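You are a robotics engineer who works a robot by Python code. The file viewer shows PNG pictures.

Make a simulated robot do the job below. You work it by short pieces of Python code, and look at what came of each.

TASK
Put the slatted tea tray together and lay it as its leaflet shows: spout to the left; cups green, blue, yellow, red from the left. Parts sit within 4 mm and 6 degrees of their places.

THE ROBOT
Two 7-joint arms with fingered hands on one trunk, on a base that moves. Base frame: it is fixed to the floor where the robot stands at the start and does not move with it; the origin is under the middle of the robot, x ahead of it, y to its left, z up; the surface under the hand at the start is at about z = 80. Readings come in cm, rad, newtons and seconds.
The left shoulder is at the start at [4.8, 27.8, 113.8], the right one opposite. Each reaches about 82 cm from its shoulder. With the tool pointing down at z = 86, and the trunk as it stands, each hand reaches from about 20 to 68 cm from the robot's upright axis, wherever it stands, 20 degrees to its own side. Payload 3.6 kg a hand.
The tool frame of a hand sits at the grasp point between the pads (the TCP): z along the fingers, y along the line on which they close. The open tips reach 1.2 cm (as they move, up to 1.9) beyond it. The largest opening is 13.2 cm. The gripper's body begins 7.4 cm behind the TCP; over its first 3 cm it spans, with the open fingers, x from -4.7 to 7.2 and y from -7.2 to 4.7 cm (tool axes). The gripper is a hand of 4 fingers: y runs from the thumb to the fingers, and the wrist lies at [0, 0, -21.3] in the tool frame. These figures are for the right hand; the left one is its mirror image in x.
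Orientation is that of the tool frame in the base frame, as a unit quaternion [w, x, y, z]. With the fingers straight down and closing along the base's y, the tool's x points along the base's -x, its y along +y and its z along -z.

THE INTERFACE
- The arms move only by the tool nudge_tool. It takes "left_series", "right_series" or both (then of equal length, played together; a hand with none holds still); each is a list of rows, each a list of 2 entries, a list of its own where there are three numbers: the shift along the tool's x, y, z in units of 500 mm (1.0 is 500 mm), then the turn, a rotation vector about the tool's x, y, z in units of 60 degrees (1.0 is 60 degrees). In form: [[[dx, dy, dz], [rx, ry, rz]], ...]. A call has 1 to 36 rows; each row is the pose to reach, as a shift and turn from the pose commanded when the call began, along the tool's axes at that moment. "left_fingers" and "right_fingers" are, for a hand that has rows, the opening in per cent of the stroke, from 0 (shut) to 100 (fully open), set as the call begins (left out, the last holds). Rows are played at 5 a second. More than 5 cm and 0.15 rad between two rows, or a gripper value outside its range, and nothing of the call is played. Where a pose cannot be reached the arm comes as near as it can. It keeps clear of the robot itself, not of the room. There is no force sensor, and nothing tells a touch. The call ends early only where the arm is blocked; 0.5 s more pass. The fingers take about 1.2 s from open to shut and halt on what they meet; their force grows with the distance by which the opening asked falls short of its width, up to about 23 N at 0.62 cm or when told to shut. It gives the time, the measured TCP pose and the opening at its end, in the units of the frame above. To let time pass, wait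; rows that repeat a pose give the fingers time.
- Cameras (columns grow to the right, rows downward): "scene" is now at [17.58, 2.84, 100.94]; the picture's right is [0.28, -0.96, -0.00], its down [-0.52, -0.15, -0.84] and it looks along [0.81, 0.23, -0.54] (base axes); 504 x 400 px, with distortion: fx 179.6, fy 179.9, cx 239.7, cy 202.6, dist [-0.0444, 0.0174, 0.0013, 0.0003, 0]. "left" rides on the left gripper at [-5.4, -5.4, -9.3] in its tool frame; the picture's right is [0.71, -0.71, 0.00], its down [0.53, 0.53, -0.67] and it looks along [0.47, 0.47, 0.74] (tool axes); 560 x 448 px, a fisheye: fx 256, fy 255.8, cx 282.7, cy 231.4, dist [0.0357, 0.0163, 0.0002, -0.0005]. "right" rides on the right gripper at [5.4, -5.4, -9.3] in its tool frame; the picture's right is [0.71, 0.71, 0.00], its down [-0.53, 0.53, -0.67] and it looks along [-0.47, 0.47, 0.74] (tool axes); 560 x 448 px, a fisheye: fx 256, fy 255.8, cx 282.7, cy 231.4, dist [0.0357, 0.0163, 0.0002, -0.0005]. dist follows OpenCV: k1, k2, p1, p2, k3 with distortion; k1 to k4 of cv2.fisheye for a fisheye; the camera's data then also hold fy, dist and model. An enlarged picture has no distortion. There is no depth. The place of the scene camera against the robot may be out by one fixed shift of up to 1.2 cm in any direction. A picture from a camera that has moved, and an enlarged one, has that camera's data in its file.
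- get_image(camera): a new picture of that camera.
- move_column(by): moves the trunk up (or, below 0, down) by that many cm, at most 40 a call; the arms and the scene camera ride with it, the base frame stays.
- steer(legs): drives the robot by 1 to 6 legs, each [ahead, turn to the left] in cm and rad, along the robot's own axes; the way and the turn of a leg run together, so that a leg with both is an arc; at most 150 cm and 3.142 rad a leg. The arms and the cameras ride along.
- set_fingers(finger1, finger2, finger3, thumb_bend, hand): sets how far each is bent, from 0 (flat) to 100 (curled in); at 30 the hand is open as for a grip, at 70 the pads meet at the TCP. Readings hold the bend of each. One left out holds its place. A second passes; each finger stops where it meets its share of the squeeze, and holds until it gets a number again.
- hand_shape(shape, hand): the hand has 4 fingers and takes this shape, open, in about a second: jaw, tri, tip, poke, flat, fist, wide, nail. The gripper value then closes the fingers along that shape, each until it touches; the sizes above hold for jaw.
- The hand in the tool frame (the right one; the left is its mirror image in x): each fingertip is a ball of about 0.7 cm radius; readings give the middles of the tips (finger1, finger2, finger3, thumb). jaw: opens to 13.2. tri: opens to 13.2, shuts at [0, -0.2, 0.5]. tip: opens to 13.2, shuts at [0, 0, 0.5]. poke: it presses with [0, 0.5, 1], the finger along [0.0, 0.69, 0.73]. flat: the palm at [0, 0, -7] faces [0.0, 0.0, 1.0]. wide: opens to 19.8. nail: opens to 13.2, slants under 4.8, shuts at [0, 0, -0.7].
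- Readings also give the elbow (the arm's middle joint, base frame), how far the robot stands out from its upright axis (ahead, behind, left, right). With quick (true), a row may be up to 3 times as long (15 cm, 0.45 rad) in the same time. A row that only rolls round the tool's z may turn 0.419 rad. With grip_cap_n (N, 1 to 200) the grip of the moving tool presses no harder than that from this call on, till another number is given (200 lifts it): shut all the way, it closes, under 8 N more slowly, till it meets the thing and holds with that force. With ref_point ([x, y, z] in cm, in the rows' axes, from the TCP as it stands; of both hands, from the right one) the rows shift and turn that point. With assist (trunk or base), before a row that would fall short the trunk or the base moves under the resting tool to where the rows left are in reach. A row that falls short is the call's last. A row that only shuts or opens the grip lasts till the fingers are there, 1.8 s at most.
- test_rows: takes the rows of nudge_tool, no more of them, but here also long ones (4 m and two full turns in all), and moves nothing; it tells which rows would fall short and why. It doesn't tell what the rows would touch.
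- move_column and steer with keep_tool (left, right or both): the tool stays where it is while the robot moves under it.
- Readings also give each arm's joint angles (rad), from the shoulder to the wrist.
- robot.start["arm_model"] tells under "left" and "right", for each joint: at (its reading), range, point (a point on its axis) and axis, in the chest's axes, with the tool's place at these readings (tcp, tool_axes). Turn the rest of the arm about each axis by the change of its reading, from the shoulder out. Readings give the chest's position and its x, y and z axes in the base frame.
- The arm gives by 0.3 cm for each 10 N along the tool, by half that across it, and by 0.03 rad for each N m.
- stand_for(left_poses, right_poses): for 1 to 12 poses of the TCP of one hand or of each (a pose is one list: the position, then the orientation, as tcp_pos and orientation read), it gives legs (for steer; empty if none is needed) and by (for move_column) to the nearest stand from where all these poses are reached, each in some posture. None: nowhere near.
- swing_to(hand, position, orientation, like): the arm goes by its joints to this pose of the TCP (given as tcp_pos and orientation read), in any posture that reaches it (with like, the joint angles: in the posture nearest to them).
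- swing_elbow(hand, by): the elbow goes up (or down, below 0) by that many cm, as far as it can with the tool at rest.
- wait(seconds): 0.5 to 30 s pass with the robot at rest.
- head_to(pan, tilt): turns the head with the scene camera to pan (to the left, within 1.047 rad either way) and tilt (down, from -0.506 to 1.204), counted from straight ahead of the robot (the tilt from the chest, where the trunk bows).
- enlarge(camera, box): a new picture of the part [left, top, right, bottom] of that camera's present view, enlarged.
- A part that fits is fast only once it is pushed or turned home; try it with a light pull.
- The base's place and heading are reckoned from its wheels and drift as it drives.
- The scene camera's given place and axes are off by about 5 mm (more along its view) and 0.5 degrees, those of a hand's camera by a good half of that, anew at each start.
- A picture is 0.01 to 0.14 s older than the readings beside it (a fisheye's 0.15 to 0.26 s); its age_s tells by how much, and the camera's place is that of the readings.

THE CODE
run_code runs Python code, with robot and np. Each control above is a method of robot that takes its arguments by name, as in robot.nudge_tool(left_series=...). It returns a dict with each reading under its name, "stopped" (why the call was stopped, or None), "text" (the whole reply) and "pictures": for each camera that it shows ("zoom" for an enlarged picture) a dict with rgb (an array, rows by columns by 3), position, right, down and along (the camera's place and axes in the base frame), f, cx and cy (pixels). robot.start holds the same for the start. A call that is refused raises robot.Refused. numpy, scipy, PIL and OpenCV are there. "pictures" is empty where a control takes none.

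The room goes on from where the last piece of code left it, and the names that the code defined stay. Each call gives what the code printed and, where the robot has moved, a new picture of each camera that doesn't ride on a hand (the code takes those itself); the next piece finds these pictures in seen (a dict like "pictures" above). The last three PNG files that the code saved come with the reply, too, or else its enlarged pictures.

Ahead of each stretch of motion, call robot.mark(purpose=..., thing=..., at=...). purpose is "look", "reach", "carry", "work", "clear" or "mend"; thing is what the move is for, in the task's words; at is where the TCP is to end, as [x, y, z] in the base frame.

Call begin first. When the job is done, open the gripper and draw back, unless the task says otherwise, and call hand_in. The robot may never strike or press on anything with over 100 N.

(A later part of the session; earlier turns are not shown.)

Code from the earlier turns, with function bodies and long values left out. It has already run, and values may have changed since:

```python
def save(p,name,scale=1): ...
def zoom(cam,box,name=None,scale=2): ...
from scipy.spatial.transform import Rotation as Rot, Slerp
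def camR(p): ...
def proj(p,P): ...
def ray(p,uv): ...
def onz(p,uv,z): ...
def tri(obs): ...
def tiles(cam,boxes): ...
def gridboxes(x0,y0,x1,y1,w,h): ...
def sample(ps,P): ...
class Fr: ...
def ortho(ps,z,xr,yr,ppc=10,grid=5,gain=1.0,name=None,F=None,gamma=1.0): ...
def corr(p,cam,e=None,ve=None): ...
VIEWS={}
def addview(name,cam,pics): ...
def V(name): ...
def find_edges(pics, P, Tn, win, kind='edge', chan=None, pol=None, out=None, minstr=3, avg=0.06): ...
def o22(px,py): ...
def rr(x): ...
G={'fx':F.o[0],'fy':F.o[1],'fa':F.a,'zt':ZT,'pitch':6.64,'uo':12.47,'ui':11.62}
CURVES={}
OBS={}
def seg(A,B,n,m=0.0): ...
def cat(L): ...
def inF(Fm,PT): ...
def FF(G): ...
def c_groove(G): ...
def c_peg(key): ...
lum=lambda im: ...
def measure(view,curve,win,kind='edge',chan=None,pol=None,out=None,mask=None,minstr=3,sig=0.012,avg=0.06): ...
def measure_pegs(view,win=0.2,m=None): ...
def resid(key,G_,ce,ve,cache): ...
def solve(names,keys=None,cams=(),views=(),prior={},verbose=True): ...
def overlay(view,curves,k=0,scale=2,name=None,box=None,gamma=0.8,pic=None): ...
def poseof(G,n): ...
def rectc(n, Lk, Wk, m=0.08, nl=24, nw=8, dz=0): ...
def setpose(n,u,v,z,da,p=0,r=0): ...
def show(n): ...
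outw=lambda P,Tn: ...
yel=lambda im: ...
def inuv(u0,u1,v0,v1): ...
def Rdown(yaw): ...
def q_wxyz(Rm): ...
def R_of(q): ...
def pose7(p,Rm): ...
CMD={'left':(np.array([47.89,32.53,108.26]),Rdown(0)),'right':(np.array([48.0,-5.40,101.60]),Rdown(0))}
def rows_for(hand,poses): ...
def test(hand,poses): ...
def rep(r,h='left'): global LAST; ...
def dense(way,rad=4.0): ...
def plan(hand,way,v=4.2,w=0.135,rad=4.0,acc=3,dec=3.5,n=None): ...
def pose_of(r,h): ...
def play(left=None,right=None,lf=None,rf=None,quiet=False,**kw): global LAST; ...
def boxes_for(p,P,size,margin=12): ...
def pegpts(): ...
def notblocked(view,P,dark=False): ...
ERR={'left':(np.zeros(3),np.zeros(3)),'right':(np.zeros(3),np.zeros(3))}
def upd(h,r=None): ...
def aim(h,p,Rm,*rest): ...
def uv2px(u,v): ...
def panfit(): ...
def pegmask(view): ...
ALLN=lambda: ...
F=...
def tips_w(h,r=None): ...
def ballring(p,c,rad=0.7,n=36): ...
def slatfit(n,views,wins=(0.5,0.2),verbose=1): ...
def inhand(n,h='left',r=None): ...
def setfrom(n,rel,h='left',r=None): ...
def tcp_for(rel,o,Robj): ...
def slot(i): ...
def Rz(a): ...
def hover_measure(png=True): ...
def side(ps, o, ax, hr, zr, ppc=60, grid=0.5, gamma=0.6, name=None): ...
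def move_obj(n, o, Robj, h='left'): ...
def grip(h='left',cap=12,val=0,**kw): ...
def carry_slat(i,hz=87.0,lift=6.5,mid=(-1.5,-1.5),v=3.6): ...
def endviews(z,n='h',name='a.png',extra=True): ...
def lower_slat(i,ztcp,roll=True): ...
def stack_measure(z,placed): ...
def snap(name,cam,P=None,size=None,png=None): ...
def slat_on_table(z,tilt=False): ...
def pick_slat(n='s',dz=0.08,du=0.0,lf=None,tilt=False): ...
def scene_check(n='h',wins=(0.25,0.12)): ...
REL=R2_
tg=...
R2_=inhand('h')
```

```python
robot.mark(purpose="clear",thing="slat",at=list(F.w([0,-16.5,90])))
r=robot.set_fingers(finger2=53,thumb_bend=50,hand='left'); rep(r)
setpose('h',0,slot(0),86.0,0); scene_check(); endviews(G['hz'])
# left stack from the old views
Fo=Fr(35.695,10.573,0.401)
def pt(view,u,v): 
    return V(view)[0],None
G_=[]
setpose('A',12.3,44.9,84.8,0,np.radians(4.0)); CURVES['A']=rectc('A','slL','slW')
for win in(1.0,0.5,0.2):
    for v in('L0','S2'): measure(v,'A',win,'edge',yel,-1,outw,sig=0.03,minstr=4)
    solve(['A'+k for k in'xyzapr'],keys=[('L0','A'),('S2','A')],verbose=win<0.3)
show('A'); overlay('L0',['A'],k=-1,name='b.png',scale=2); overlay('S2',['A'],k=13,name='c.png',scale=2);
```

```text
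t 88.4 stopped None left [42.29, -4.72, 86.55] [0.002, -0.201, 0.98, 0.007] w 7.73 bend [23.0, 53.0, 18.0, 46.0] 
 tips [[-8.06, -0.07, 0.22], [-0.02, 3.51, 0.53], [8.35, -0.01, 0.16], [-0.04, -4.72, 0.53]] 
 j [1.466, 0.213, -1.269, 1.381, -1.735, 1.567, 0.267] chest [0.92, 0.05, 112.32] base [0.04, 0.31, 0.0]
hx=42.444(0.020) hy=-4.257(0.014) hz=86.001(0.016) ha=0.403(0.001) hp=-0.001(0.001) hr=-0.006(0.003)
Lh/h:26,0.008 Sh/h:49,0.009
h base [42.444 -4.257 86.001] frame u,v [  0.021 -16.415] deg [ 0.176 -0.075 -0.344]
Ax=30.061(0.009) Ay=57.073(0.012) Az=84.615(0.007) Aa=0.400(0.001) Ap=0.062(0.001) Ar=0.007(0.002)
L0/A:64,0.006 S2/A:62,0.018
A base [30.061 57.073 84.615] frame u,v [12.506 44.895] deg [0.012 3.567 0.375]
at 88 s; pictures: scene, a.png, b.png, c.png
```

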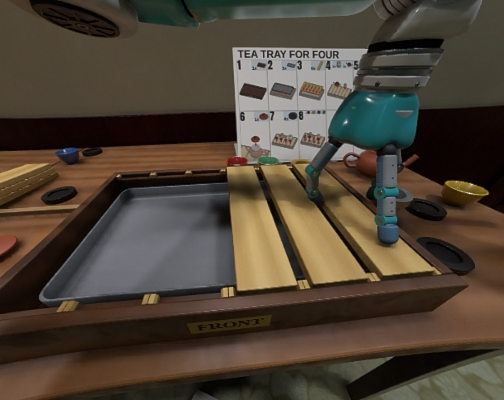

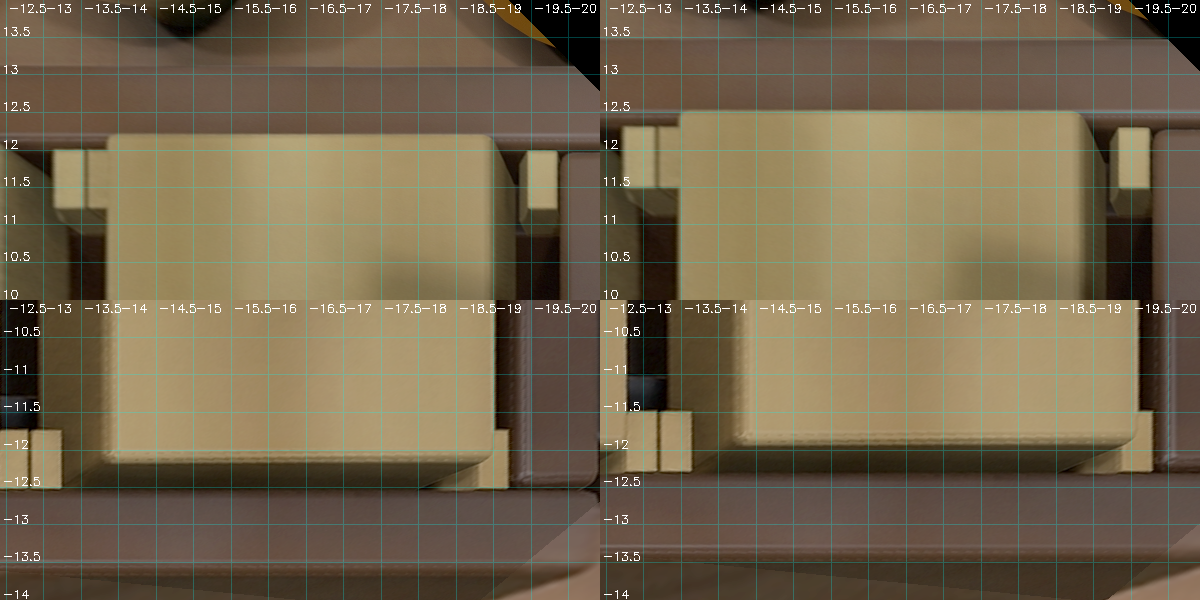

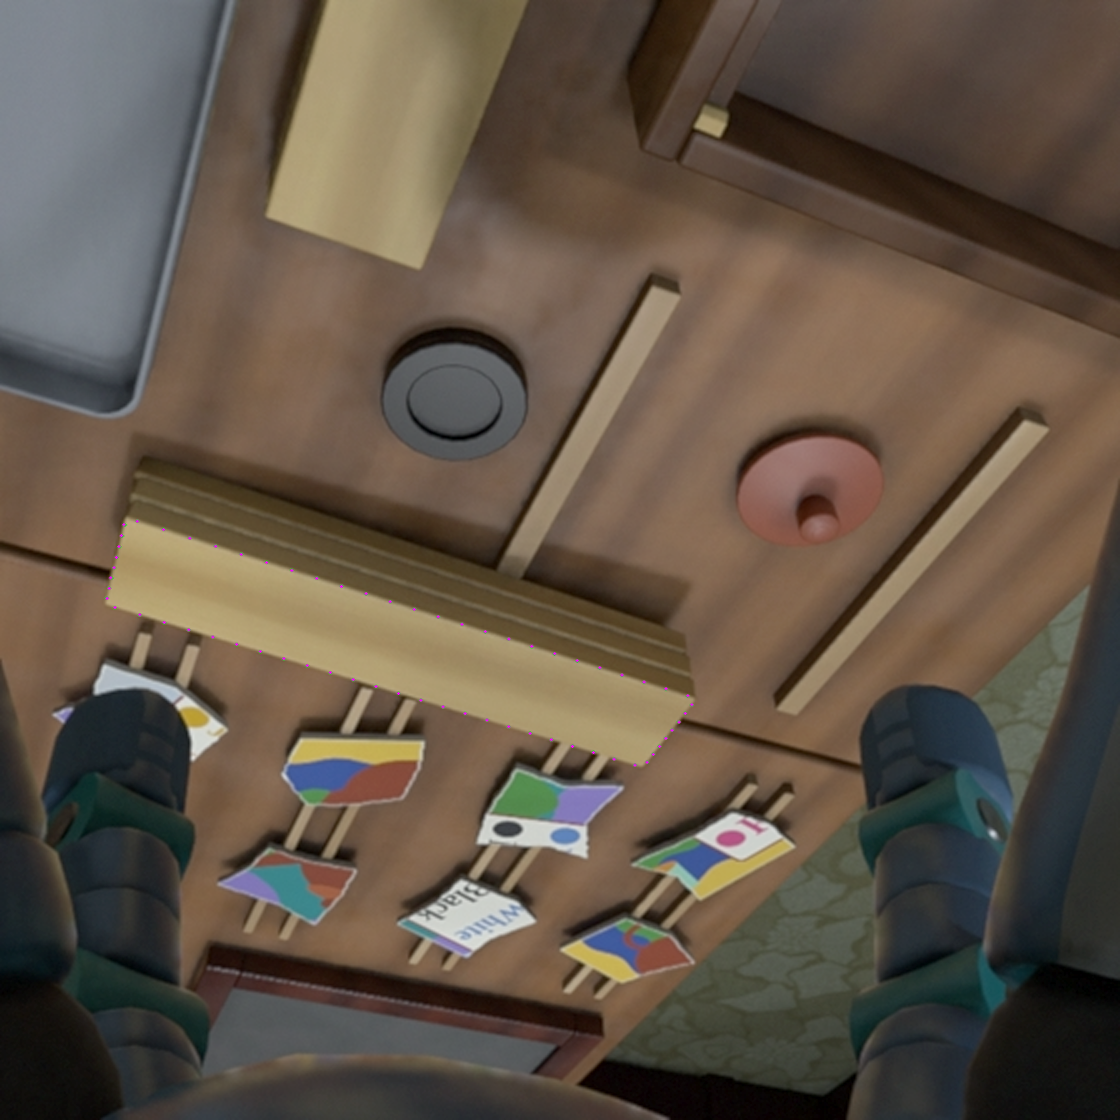

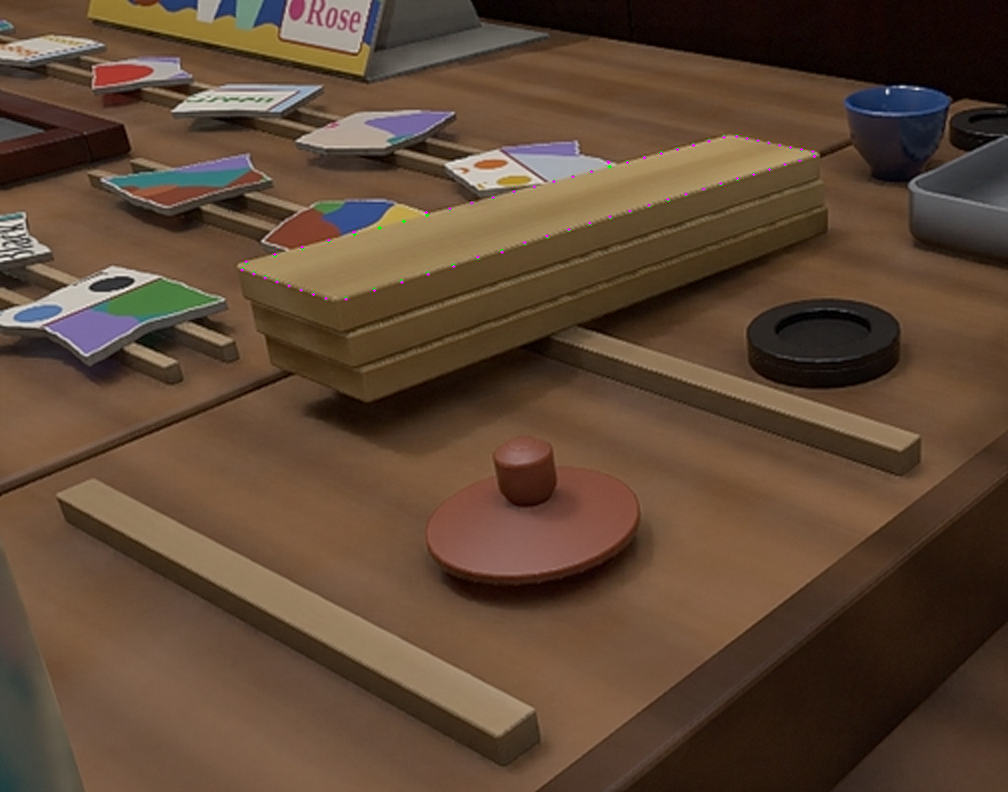

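```python
for k in'xyzapr': G['s'+k]=G['A'+k]
G['sr']=0
def go_stackA(z):
    G['sz']=z; o,M=poseof(G,'s'); Rg=Rot.from_matrix(M)*Rdown(0)
    p1,R1=CMD['left']; ERR['left']=(np.array([0,0,0.15]),np.zeros(3))
    robot.mark(purpose="reach",thing="slat",at=list(o))
    pl=plan('left',[(np.r_[p1[:2],91],R1,2.5),aim('left',np.r_[o[:2],91.5],Rg,3.0),aim('left',o+[0,0,3.6],Rg)])
    t=test('left',pl).split('\n')[0]; print(t); assert t.startswith('every')
    play(left=pl); slat_on_table(z,True); overlay('Lh',['s'],k=-1,name='a.png')
go_stackA(84.615)
```

```text
every row is in reach
left N=20 t=92.9 pos [30.03 57.08 88.18] uv [12.48  44.913] err [-0.031  0.007  0.115] mrad [-3.8  0.2 -3.5] w 7.37 
  tips [[-7.92, -0.1, 0.24], [-0.02, 3.51, 0.53], [8.35, -0.01, 0.16], [0.04, -3.99, 0.48]] bend [23.0, 53.0, 18.0, 50.0] j [0.682, 1.963, -1.089, 1.878, -1.267, 1.127, -1.082] chest [0.9, -0.04, 112.07]
sx=30.124(0.029) sy=56.908(0.018) sz=84.566(0.021) sa=0.400(0.001) sp=0.060(0.003) sr=0.001(0.003)
Lh/s:51,0.009
s base [30.124 56.908 84.566] frame u,v [12.5   44.718] deg [-0.028  3.434  0.053]
at 93 s; pictures: scene, a.png
```

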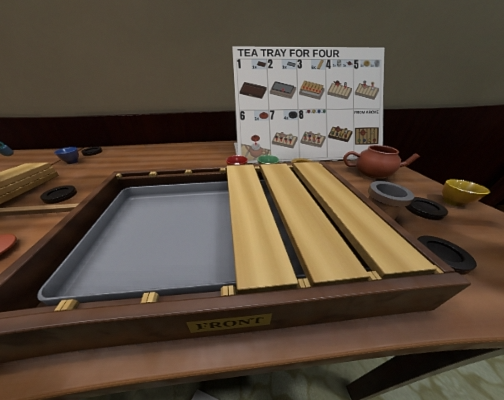

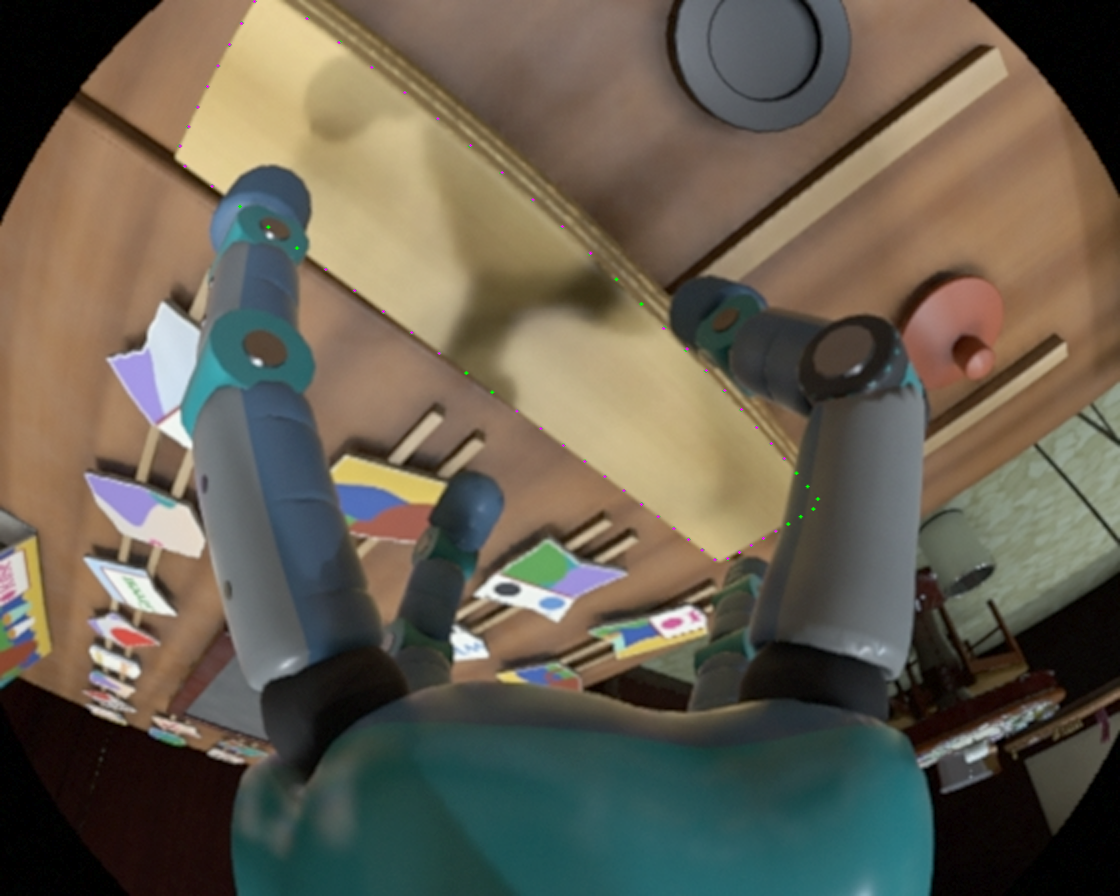

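```python
def hover_measure():
    global REL
    setfrom('h',REL); scene_check(wins=(0.5,0.25,0.12)); endviews(G['hz']); REL=inhand('h'); print('in hand',REL[0],REL[1].as_euler('ZYX',degrees=True))
REL=pick_slat(dz=0.0,lf=60,tilt=True); print(REL[0],REL[1].as_euler('ZYX',degrees=True))
carry_slat(3,87.15)
hover_measure()
```

```text
left N=6 t=94.5 pos [30.01 56.91 84.65] uv [12.396 44.765] err [-0.145  0.009  0.199] mrad [1.4 0.4 1.8] w 7.88 
  tips [[-9.46, 0.0, -0.84], [-0.05, 4.6, 0.43], [9.23, -0.03, -0.52], [-0.06, -4.58, 0.53]] bend [6.0, 46.0, 9.0, 46.0] j [0.641, 1.899, -1.117, 1.873, -1.346, 1.056, -1.028] chest [0.9, -0.04, 112.07]
sx=30.245(0.035) sy=56.901(0.023) sz=84.593(0.026) sa=0.402(0.002) sp=0.066(0.004) sr=0.001(0.003)
Lh/s:38,0.002
s base [30.245 56.901 84.593] frame u,v [12.608 44.665] deg [0.104 3.782 0.04 ]
left N=1 t=96.6 pos [30.01 56.9  84.68] uv [12.392 44.755] err [-0.145 -0.001  0.229] mrad [ 0.9  2.3 -0.2] w 4.77 
  tips [[-8.93, 0.03, -0.3], [0.05, 3.14, 0.55], [8.86, -0.12, -0.49], [-0.05, -2.88, 0.48]] bend [13.0, 56.0, 13.0, 56.0] j [0.641, 1.899, -1.115, 1.871, -1.342, 1.056, -1.031] chest [0.9, -0.04, 112.07]
[-0.221 -0.092  0.073] [-179.924   -0.343  179.692]
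17 every row is in reach
left N=17 t=100.3 pos [34.46 14.06 87.38] uv [-0.197  3.566] err [-0.045  0.121  0.308] mrad [-1.4  4.6 -0.7] w 4.75 
  tips [[-8.83, 0.0, -0.19], [0.05, 3.14, 0.55], [8.82, 0.07, -0.2], [-0.05, -2.88, 0.48]] bend [14.0, 56.0, 15.0, 56.0] j [1.206, 0.803, -1.161, 2.178, -1.759, 1.639, 0.412] chest [1.09, 0.0, 112.31]
hx=34.483(0.021) hy=13.943(0.016) hz=87.328(0.027) ha=0.405(0.001) hp=0.001(0.001) hr=0.013(0.006)
Lh/h:29,0.007 Sh/h:46,0.017
h base [34.483 13.943 87.328] frame u,v [-0.221  3.449] deg [0.254 0.064 0.762]
in hand [ 0.025 -0.117  0.052] [ 179.779   -0.134 -179.574]
at 100 s; pictures: scene, a.png
```

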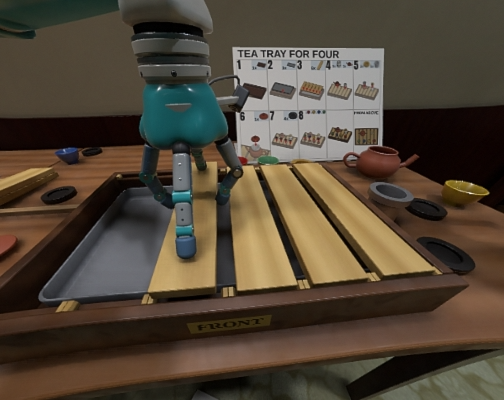

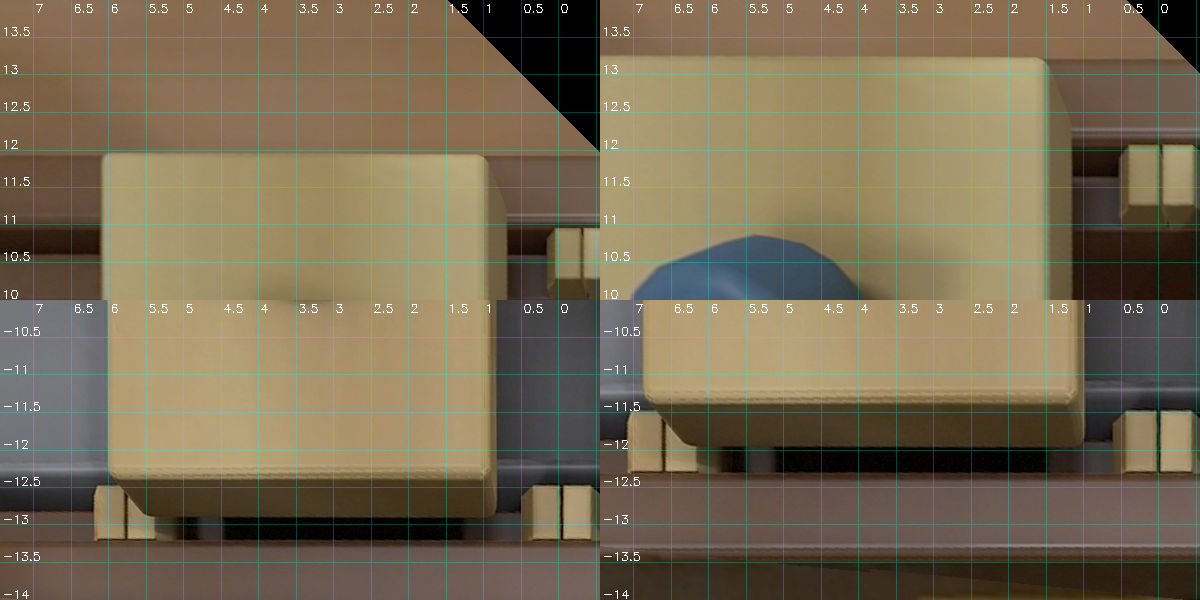

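```python
def scene_check(n='h',wins=(0.25,0.12),new=True):
    CURVES[n]=rectc(n,'slL','slW'); v0=F.l([G[n+'x'],G[n+'y'],0])[1]
    i0=int(np.floor(v0/G['pitch'])); m=np.zeros(10,bool)
    if -2<=i0<=2: m[i0+2]=True
    if new:
        snap('Sh','scene',np.vstack([CURVES[n](G)[0],pegpts()[5:]])); snap('Lh','left',np.vstack([CURVES[n](G)[0],pegpts()[m]]))
    measure_pegs('Sh',0.15); solve([],keys=[k for k in OBS if k[0]=='Sh' and k[1]!=n],views=['Sh'],verbose=0)
    VIEWS['Lh']['pri']=np.r_[[0.0015]*3,[0.08]*3]
    for win in wins:
        measure('Sh',n,win,'edge',yel,-1,outw,sig=0.03,minstr=4); measure('Lh',n,win,'edge',yel,-1,outw,sig=0.03,minstr=6)
        if m.any(): measure_pegs('Lh',max(win,0.3 if win==wins[0] else 0),m)
        solve([n+k for k in'xyzapr'],keys=[k for k in OBS if k[0]=='Lh']+[('Sh',n)],views=['Lh'],verbose=win==wins[-1])
    show(n)
scene_check(new=False); print(VIEWS['Lh']['ve'],VIEWS['Sh']['ve']); REL=inhand('h')
def step_to(i,z,dv=0):
    global REL
    tg=move_obj('h',F.w([0,slot(i)+dv,z]),Rot.from_euler('ZYX',[G['fa'],G['hp']*0.2,G['hr']*0.5]))
    play(left=plan('left',[tg],v=0.25)); setfrom('h',REL); scene_check(); endviews(G['hz']); REL=inhand('h')
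step_to(3,86.85)
```

```text
hx=34.460(0.017) hy=13.933(0.014) hz=87.351(0.025) ha=0.406(0.001) hp=0.002(0.001) hr=0.012(0.006)
Lh/h:29,0.007 Lh/groove:3,0.002 Lh/pego:2,0.005 Sh/h:46,0.013
h base [34.46  13.933 87.351] frame u,v [-0.246  3.449] deg [0.312 0.14  0.701]
[-0.001  0.     0.001  0.048  0.015  0.067] [-0.     0.     0.    -0.004  0.006  0.01 ]
left N=6 t=101.8 pos [34.65 13.94 86.67] uv [-0.069  3.381] err [-0.141  0.043  0.1  ] mrad [-4.  -4.9  4.6] w 4.75 
  tips [[-8.83, 0.0, -0.19], [0.05, 3.14, 0.55], [8.66, 0.02, -0.23], [-0.05, -2.88, 0.48]] bend [14.0, 56.0, 15.0, 56.0] j [1.196, 0.801, -1.169, 2.173, -1.785, 1.627, 0.405] chest [1.08, 0.0, 112.31]
hx=34.817(0.016) hy=13.951(0.014) hz=86.693(0.025) ha=0.401(0.001) hp=-0.015(0.001) hr=0.001(0.007)
Lh/h:30,0.006 Lh/groove:3,0.005 Lh/pegi:2,0.009 Lh/pego:2,0.002 Sh/h:46,0.016
h base [34.817 13.951 86.693] frame u,v [0.09  3.326] deg [ 0.059 -0.856  0.04 ]
at 102 s; pictures: scene, a.png
```

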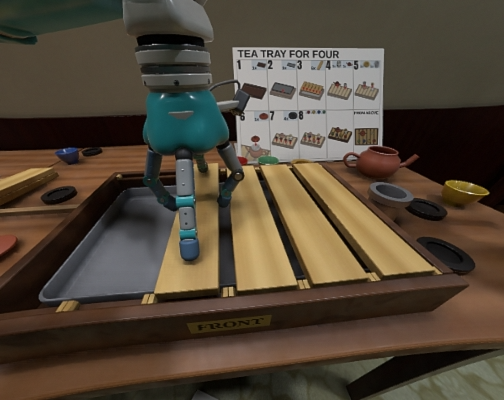

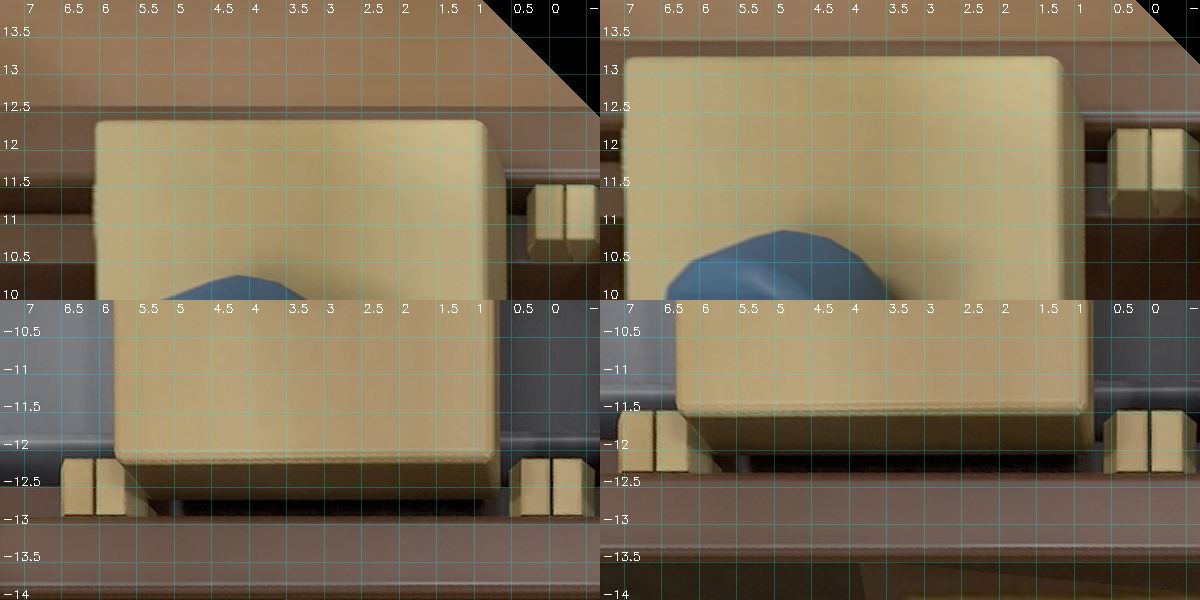

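```python
tg=move_obj('h',F.w([-0.03,slot(3),86.25]),Rot.from_euler('ZYX',[G['fa'],np.radians(-0.4),0]))
play(left=plan('left',[(np.r_[tg[0][:2],CMD['left'][0][2]-0.05],tg[1],0.05),tg],v=0.25)); setfrom('h',REL); scene_check(); endviews(G['hz']); REL=inhand('h')
```

```text
left N=6 t=103.1 pos [34.55 13.87 86.3 ] uv [-0.188  3.356] err [-0.141  0.044  0.172] mrad [-1.4  4.1  1.8] w 4.7 
  tips [[-8.8, 0.01, -0.24], [0.05, 3.14, 0.55], [8.62, -0.01, -0.15], [-0.05, -2.88, 0.48]] bend [14.0, 55.0, 16.0, 56.0] j [1.189, 0.796, -1.175, 2.162, -1.78, 1.621, 0.391] chest [1.09, 0.01, 112.31]
hx=34.754(0.017) hy=13.915(0.014) hz=86.163(0.026) ha=0.396(0.001) hp=-0.008(0.001) hr=-0.000(0.007)
Lh/h:29,0.009 Lh/groove:3,0.004 Lh/pegi:2,0.008 Lh/pego:2,0.004 Sh/h:47,0.010
h base [34.754 13.915 86.163] frame u,v [0.017 3.317] deg [-0.218 -0.435 -0.006]
at 103 s; pictures: scene, a.png
```

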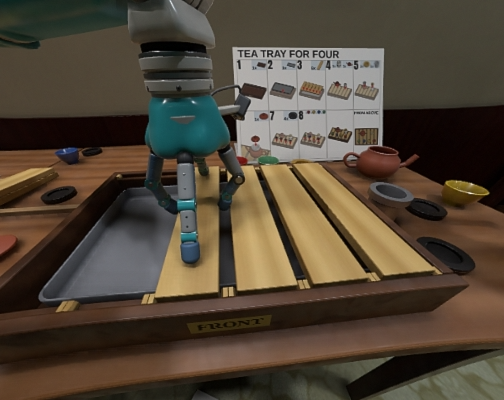

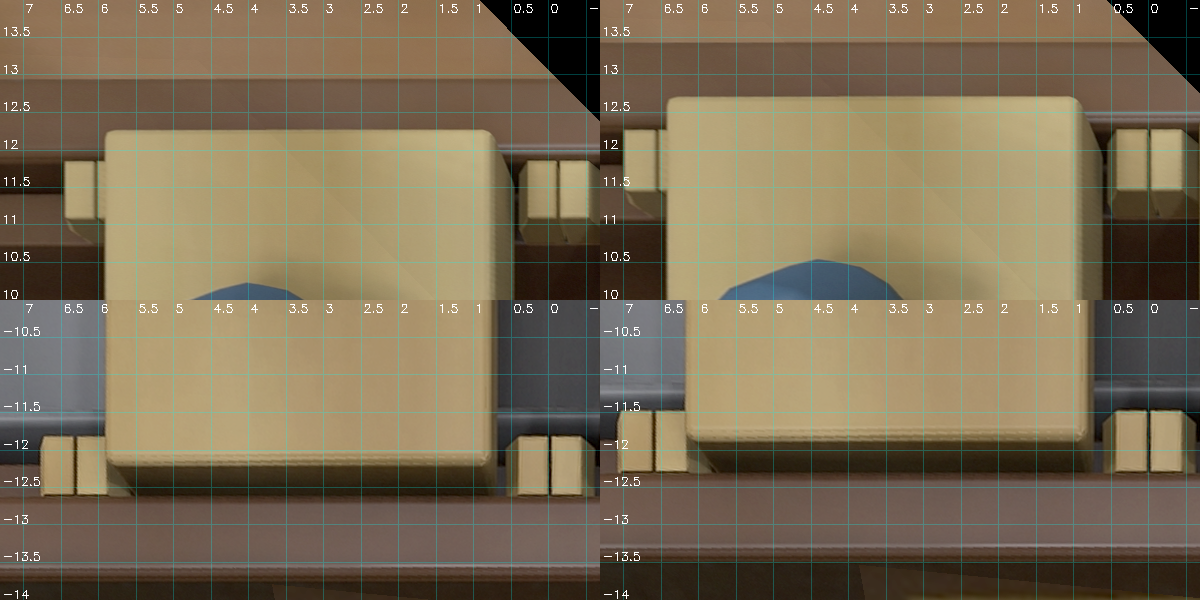

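```python
robot.mark(purpose="clear",thing="slat",at=list(F.w([0,3.3,90])))
r=robot.set_fingers(finger2=48,thumb_bend=54,hand='left'); rep(r)
for k in'xyzapr': G['s'+k]=G['A'+k]
w=F.w([12.6,44.45,0]); G['sx'],G['sy'],G['sr']=w[0],w[1],0
go_stackA(83.39)
def placed_check(ids):
    for i in ids: setpose('p%d'%i,0,slot(i),86.0,0); CURVES['p%d'%i]=rectc('p%d'%i,'slL','slW')
    snap('Sh','scene',np.vstack([CURVES['p%d'%i](G)[0] for i in ids]+[pegpts()]))
    measure_pegs('Sh',0.2); solve([],keys=[k for k in OBS if k[0] in('Sh',)],views=['Sh']); print(VIEWS['Sh']['ve'])
    for i in ids: slatfit('p%d'%i,['Sh'],wins=(0.25,0.12),verbose=0)
placed_check([0,1,2,3]); overlay('Lh',['s'],k=-1,name='a.png');
```

```text
t 104.4 stopped None left [34.55, 13.74, 86.38] [-0.002, -0.197, 0.98, -0.002] w 7.65 bend [16.0, 48.0, 20.0, 56.0] 
 tips [[-8.56, 0.01, -0.09], [-0.05, 4.2, 0.48], [8.34, 0.01, -0.01], [0.02, -3.08, 0.63]] 
 j [1.19, 0.796, -1.173, 2.162, -1.778, 1.621, 0.391] chest [1.08, 0.0, 112.31] base [0.04, 0.31, 0.0]
every row is in reach
left N=16 t=108.1 pos [30.23 56.69 86.88] uv [12.513 44.476] err [-0.091 -0.01   0.04 ] mrad [ 2.4 -0.6 -5.6] w 7.66 
  tips [[-8.48, 0.01, 0.02], [0.01, 4.31, 0.54], [8.19, 0.03, 0.13], [0.01, -3.29, 0.61]] bend [17.0, 48.0, 21.0, 55.0] j [0.648, 1.932, -1.077, 1.881, -1.304, 1.098, -1.052] chest [0.85, 0.01, 112.28]
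sx=30.292(0.030) sy=56.941(0.019) sz=83.463(0.022) sa=0.401(0.002) sp=0.060(0.004) sr=0.002(0.003)
Lh/s:49,0.008
s base [30.292 56.941 83.463] frame u,v [12.668 44.683] deg [0.023 3.46  0.091]

Sh/groove:30,0.001 Sh/pegi:20,0.002 Sh/pego:20,0.004
[-0.     0.     0.    -0.002 -0.002  0.01 ]
p0 base [42.467 -4.283 85.98 ] frame u,v [  0.033 -16.448] deg [ 0.435 -0.205 -0.192]
p1 base [39.807  1.78  85.995] frame u,v [-0.055 -9.827] deg [ 0.256 -0.185 -0.001]
p2 base [37.28   7.761 86.082] frame u,v [-0.054 -3.334] deg [ 0.005  0.071 -0.072]
p3 base [34.733 13.867 86.029] frame u,v [-0.021  3.282] deg [-0.245 -0.075 -0.116]
at 108 s; pictures: scene, a.png
```

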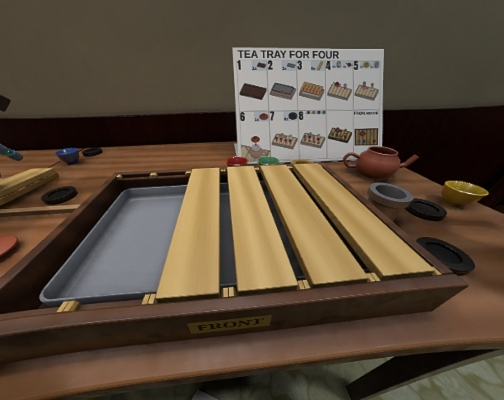

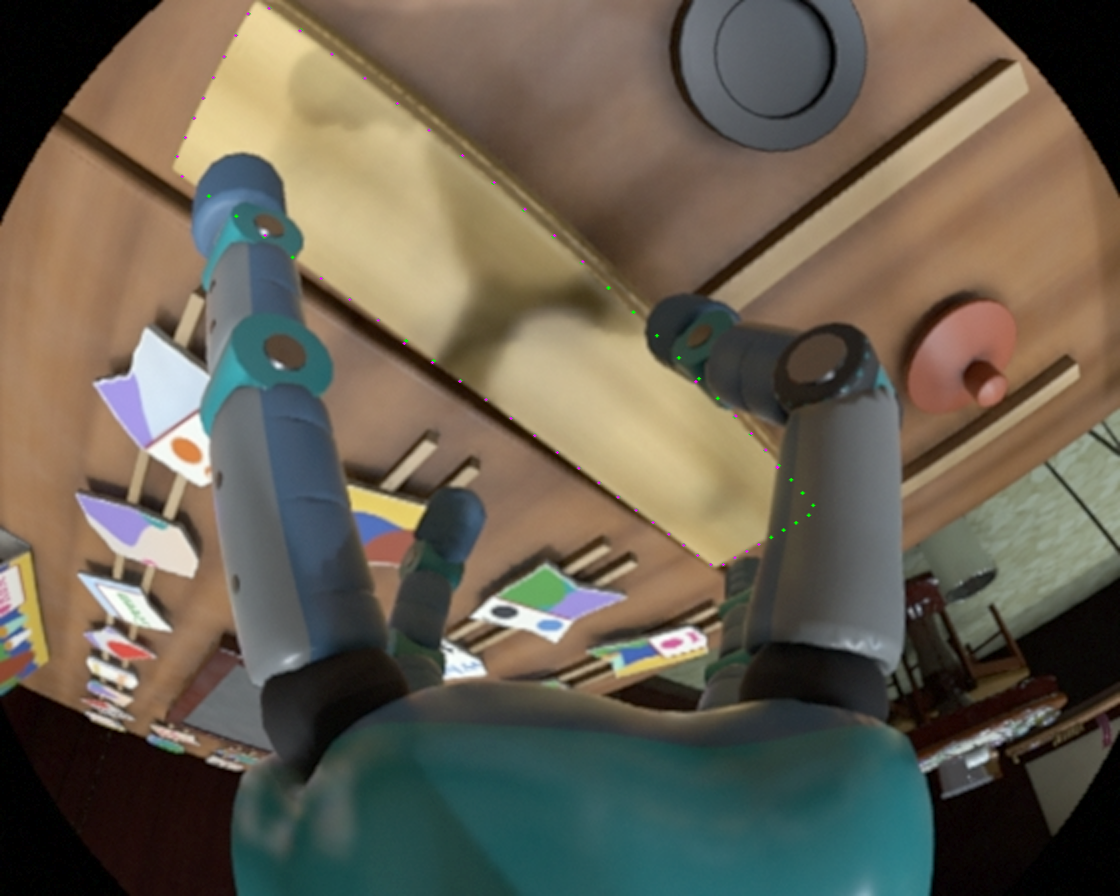

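```python
REL=pick_slat(dz=0.0,lf=60,tilt=True); print(REL[0],REL[1].as_euler('ZYX',degrees=True))
carry_slat(4,87.0)
hover_measure()
```

```text
left N=6 t=109.4 pos [30.32 57.06 83.58] uv [12.74  44.782] err [-0.063  0.109  0.157] mrad [-1.1 -0.7 -2.9] w 7.87 
  tips [[-9.44, -0.03, -0.7], [0.0, 4.62, 0.51], [9.61, -0.01, -0.92], [0.06, -4.59, 0.66]] bend [8.0, 46.0, 5.0, 47.0] j [0.609, 1.866, -1.103, 1.845, -1.354, 1.044, -1.031] chest [0.85, 0.01, 112.28]
sx=30.382(0.031) sy=56.984(0.020) sz=83.361(0.025) sa=0.403(0.002) sp=0.062(0.003) sr=-0.002(0.003)
Lh/s:45,0.005
s base [30.382 56.984 83.361] frame u,v [12.767 44.688] deg [ 0.181  3.572 -0.117]
left N=1 t=111.5 pos [30.27 57.05 83.53] uv [12.69  44.792] err [-0.113  0.099  0.107] mrad [-1.5  1.2 -1. ] w 4.78 
  tips [[-8.63, -0.01, -0.23], [0.0, 3.21, 0.54], [8.81, 0.0, -0.35], [-0.06, -2.8, 0.46]] bend [16.0, 55.0, 14.0, 56.0] j [0.607, 1.866, -1.103, 1.847, -1.356, 1.042, -1.03] chest [0.85, 0.01, 112.28]
[-0.088 -0.104  0.163] [-179.904    0.07   179.961]
16 every row is in reach
left N=16 t=115.2 pos [32.   20.11 87.18] uv [-0.106 10.096] err [-0.054  0.03   0.166] mrad [1.4 1.  0.8] w 4.68 
  tips [[-8.48, 0.03, -0.14], [0.0, 3.21, 0.54], [8.38, 0.0, -0.04], [-0.06, -2.8, 0.46]] bend [18.0, 55.0, 17.0, 56.0] j [1.093, 1.014, -1.101, 2.344, -1.758, 1.614, 0.351] chest [0.87, 0.02, 112.28]
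hx=31.922(0.020) hy=20.173(0.048) hz=86.885(0.056) ha=0.404(0.002) hp=-0.003(0.001) hr=0.005(0.007)
Lh/h:31,0.005 Lh/groove:3,0.002 Lh/pegi:2,0.009 Lh/pego:2,0.006 Sh/h:38,0.011
h base [31.922 20.173 86.885] frame u,v [-0.153 10.184] deg [ 0.201 -0.154  0.275]
in hand [0.046 0.088 0.295] [ 179.942    0.243 -179.86 ]
at 115 s; pictures: scene, a.png
```

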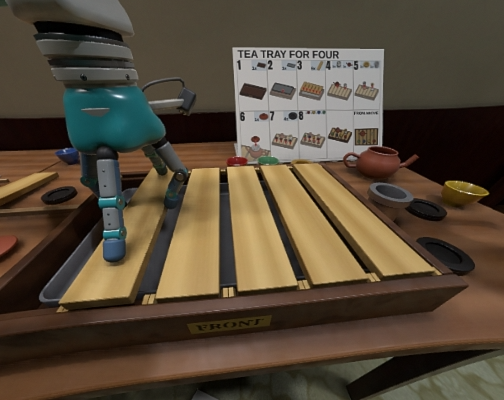

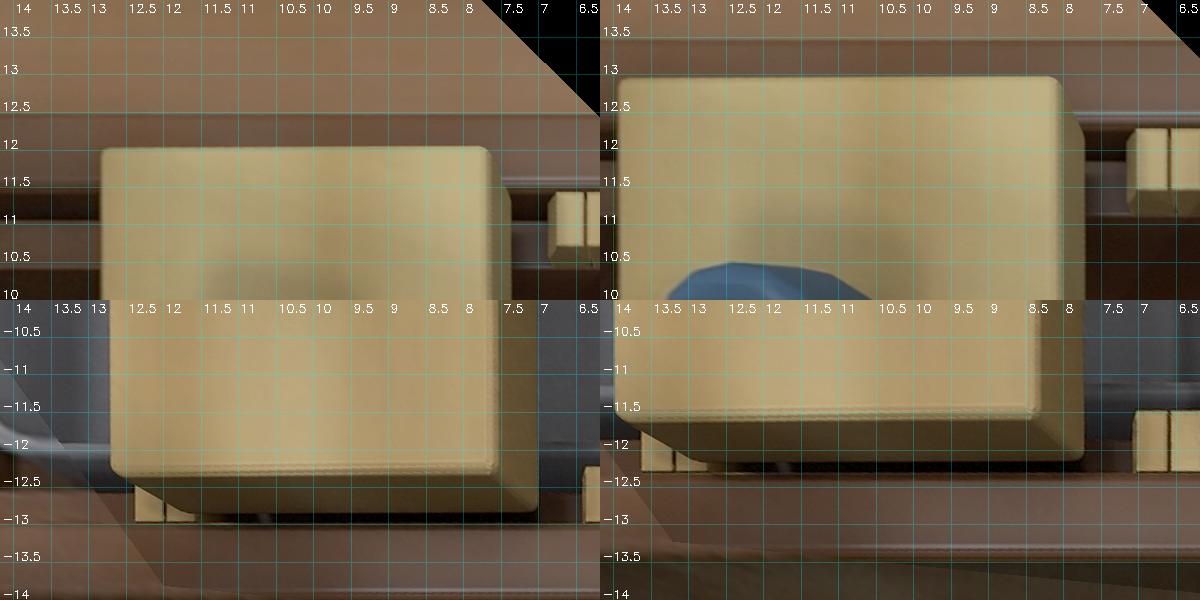

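```python
tg=move_obj('h',F.w([0.0,slot(4),86.1]),Rot.from_euler('ZYX',[G['fa'],0,0]))
play(left=plan('left',[(np.r_[tg[0][:2],CMD['left'][0][2]-0.03],tg[1],0.05),tg],v=0.22)); setfrom('h',REL); scene_check(); endviews(G['hz']); REL=inhand('h')
```

```text
left N=9 t=117.2 pos [32.17 19.83 86.38] uv [-0.058  9.772] err [-0.136 -0.048  0.151] mrad [ 1.8 -4.7 -1.5] w 4.76 
  tips [[-8.38, 0.03, -0.1], [0.09, 3.09, 0.45], [8.38, 0.0, -0.04], [-0.06, -2.8, 0.46]] bend [19.0, 55.0, 17.0, 56.0] j [1.08, 1.005, -1.114, 2.328, -1.782, 1.602, 0.333] chest [0.87, 0.01, 112.27]
hx=32.259(0.022) hy=20.037(0.049) hz=86.059(0.061) ha=0.395(0.002) hp=-0.006(0.001) hr=0.010(0.008)
Lh/h:29,0.012 Lh/groove:3,0.005 Lh/pegi:2,0.005 Lh/pego:2,0.001 Sh/h:37,0.014
h base [32.259 20.037 86.059] frame u,v [0.104 9.928] deg [-0.29  -0.355  0.561]
at 117 s; pictures: scene, a.png
```

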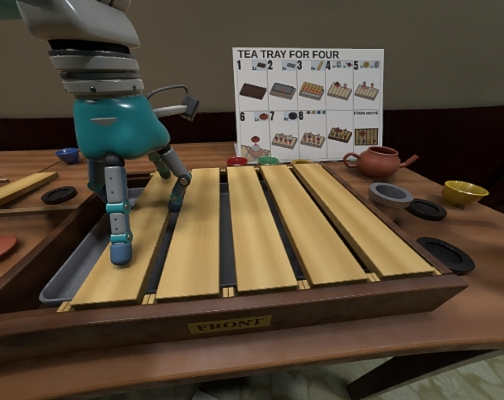

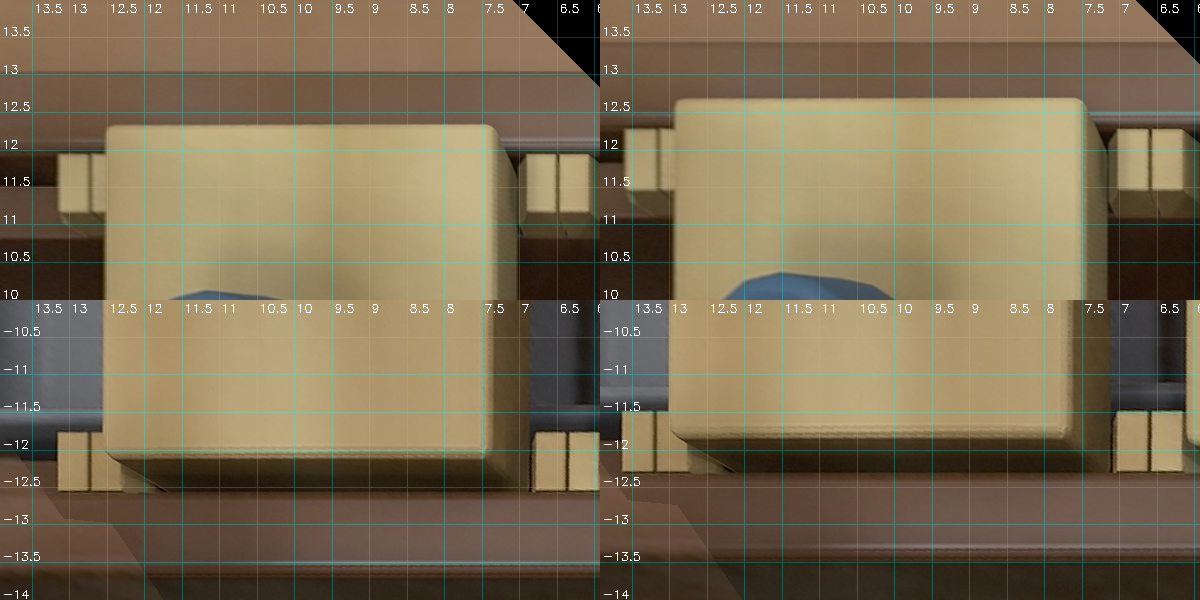

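```python
robot.mark(purpose="clear",thing="slat",at=list(F.w([0,9.9,90])))
r=robot.set_fingers(finger2=48,thumb_bend=54,hand='left'); rep(r)
for k in'xyzapr': G['s'+k]=G['A'+k]
w=F.w([12.85,44.5,0]); G['sx'],G['sy'],G['sr']=w[0],w[1],0
go_stackA(82.2)
placed_check([3,4]); overlay('Lh',['s'],k=-1,name='a.png');
```

```text
t 118.4 stopped None left [32.35, 19.95, 86.52] [0.001, -0.197, 0.98, -0.002] w 7.23 bend [22.0, 48.0, 19.0, 56.0] 
 tips [[-8.01, 0.0, 0.17], [0.01, 4.34, 0.56], [8.29, -0.01, 0.07], [-0.01, -3.11, 0.5]] 
 j [1.082, 1.005, -1.112, 2.328, -1.78, 1.604, 0.333] chest [0.85, -0.0, 112.28] base [0.04, 0.31, 0.0]
every row is in reach
left N=15 t=121.9 pos [30.37 56.78 85.85] uv [12.677 44.505] err [-0.162 -0.063  0.2  ] mrad [-4.2  2.2 -3.5] w 7.3 
  tips [[-8.01, 0.0, 0.17], [0.01, 4.34, 0.56], [8.29, -0.01, 0.07], [0.01, -3.32, 0.62]] bend [22.0, 48.0, 19.0, 54.0] j [0.585, 1.901, -1.031, 1.857, -1.316, 1.089, -1.052] chest [0.84, -0.0, 112.28]
sx=30.373(0.029) sy=56.996(0.019) sz=82.169(0.022) sa=0.403(0.002) sp=0.059(0.004) sr=0.000(0.003)
Lh/s:44,0.007
s base [30.373 56.996 82.169] frame u,v [12.763 44.703] deg [0.157 3.374 0.016]

Sh/groove:30,0.002 Sh/pegi:20,0.002 Sh/pego:20,0.003
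[-0.     0.     0.    -0.004 -0.006  0.016]
p3 base [34.741 13.801 86.043] frame u,v [-0.039  3.218] deg [ 0.001 -0.035 -0.17 ]
p4 base [32.203 19.929 86.03 ] frame u,v [0.01  9.851] deg [-0.237 -0.073 -0.311]
at 122 s; pictures: scene, a.png
```

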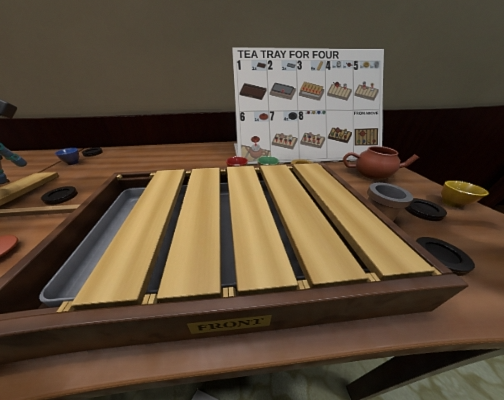

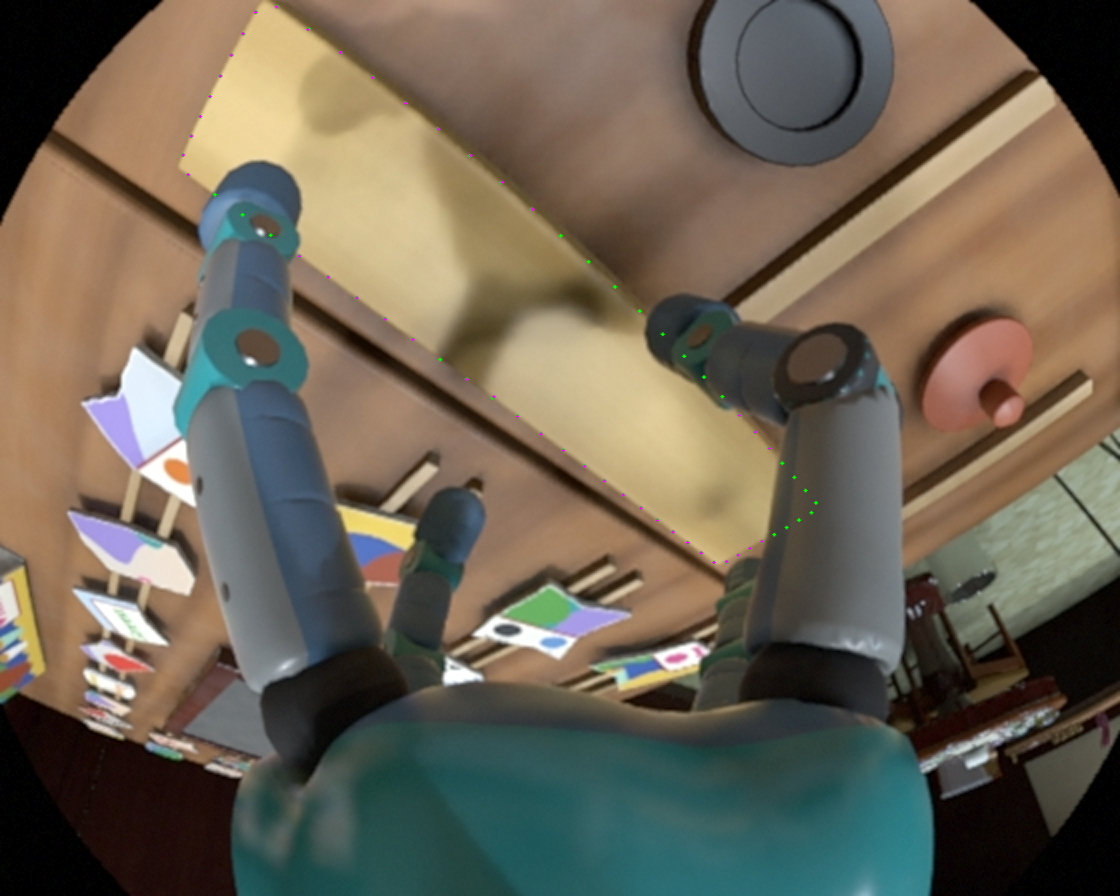

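```python
REL=pick_slat(dz=0.03,lf=60,tilt=True); print(REL[0],REL[1].as_euler('ZYX',degrees=True))
carry_slat(5,87.05)
hover_measure(); overlay('Sh',['h','groove'],k=-1,name='b.png');
```

```text
left N=6 t=123.3 pos [30.48 57.02 82.16] uv [12.871 44.683] err [-0.056 -0.04   0.161] mrad [ 3.5  2.  -1.5] w 7.87 
  tips [[-9.27, 0.1, -0.68], [0.03, 4.67, 0.52], [9.23, 0.0, -0.65], [0.07, -4.58, 0.58]] bend [8.0, 46.0, 9.0, 46.0] j [0.546, 1.833, -1.058, 1.829, -1.391, 1.026, -1.014] chest [0.84, 0.01, 112.28]
sx=30.525(0.037) sy=56.886(0.024) sz=82.265(0.029) sa=0.408(0.003) sp=0.070(0.004) sr=0.002(0.003)
Lh/s:36,0.005
s base [30.525 56.886 82.265] frame u,v [12.861 44.542] deg [0.475 4.018 0.116]
left N=1 t=125.4 pos [30.49 57.01 82.19] uv [12.877 44.67 ] err [-0.046 -0.05   0.191] mrad [ 1.6  1.6 -1.5] w 4.67 
  tips [[-8.87, 0.01, -0.29], [-0.03, 3.08, 0.53], [8.95, 0.01, -0.39], [-0.04, -2.84, 0.47]] bend [14.0, 55.0, 13.0, 57.0] j [0.546, 1.833, -1.058, 1.829, -1.389, 1.028, -1.014] chest [0.85, 0.01, 112.28]
[ 0.021 -0.127 -0.075] [179.818  -0.806 179.797]
15 every row is in reach
left N=15 t=128.9 pos [29.45 26.34 86.9 ] uv [-0.028 16.827] err [-0.126  0.118  0.074] mrad [1.4 1.4 3.8] w 4.61 
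  tips [[-8.84, 0.03, -0.21], [-0.03, 3.08, 0.53], [8.77, -0.02, -0.31], [-0.04, -2.84, 0.47]] bend [15.0, 55.0, 14.0, 57.0] j [0.965, 1.258, -1.031, 2.477, -1.765, 1.55, 0.237] chest [0.9, 0.01, 112.18]
hx=29.406(0.014) hy=26.197(0.041) hz=86.979(0.030) ha=0.403(0.002) hp=-0.005(0.002) hr=0.010(0.003)
Lh/h:28,0.002 Lh/groove:3,0.004 Lh/pegi:2,0.005 Lh/pego:2,0.009 Sh/h:40,0.008
h base [29.406 26.197 86.979] frame u,v [-0.125 16.713] deg [ 0.193 -0.301  0.555]
in hand [ 0.096 -0.114 -0.081] [ 179.839   -0.465 -179.756]
at 129 s; pictures: scene, a.png, b.png
```

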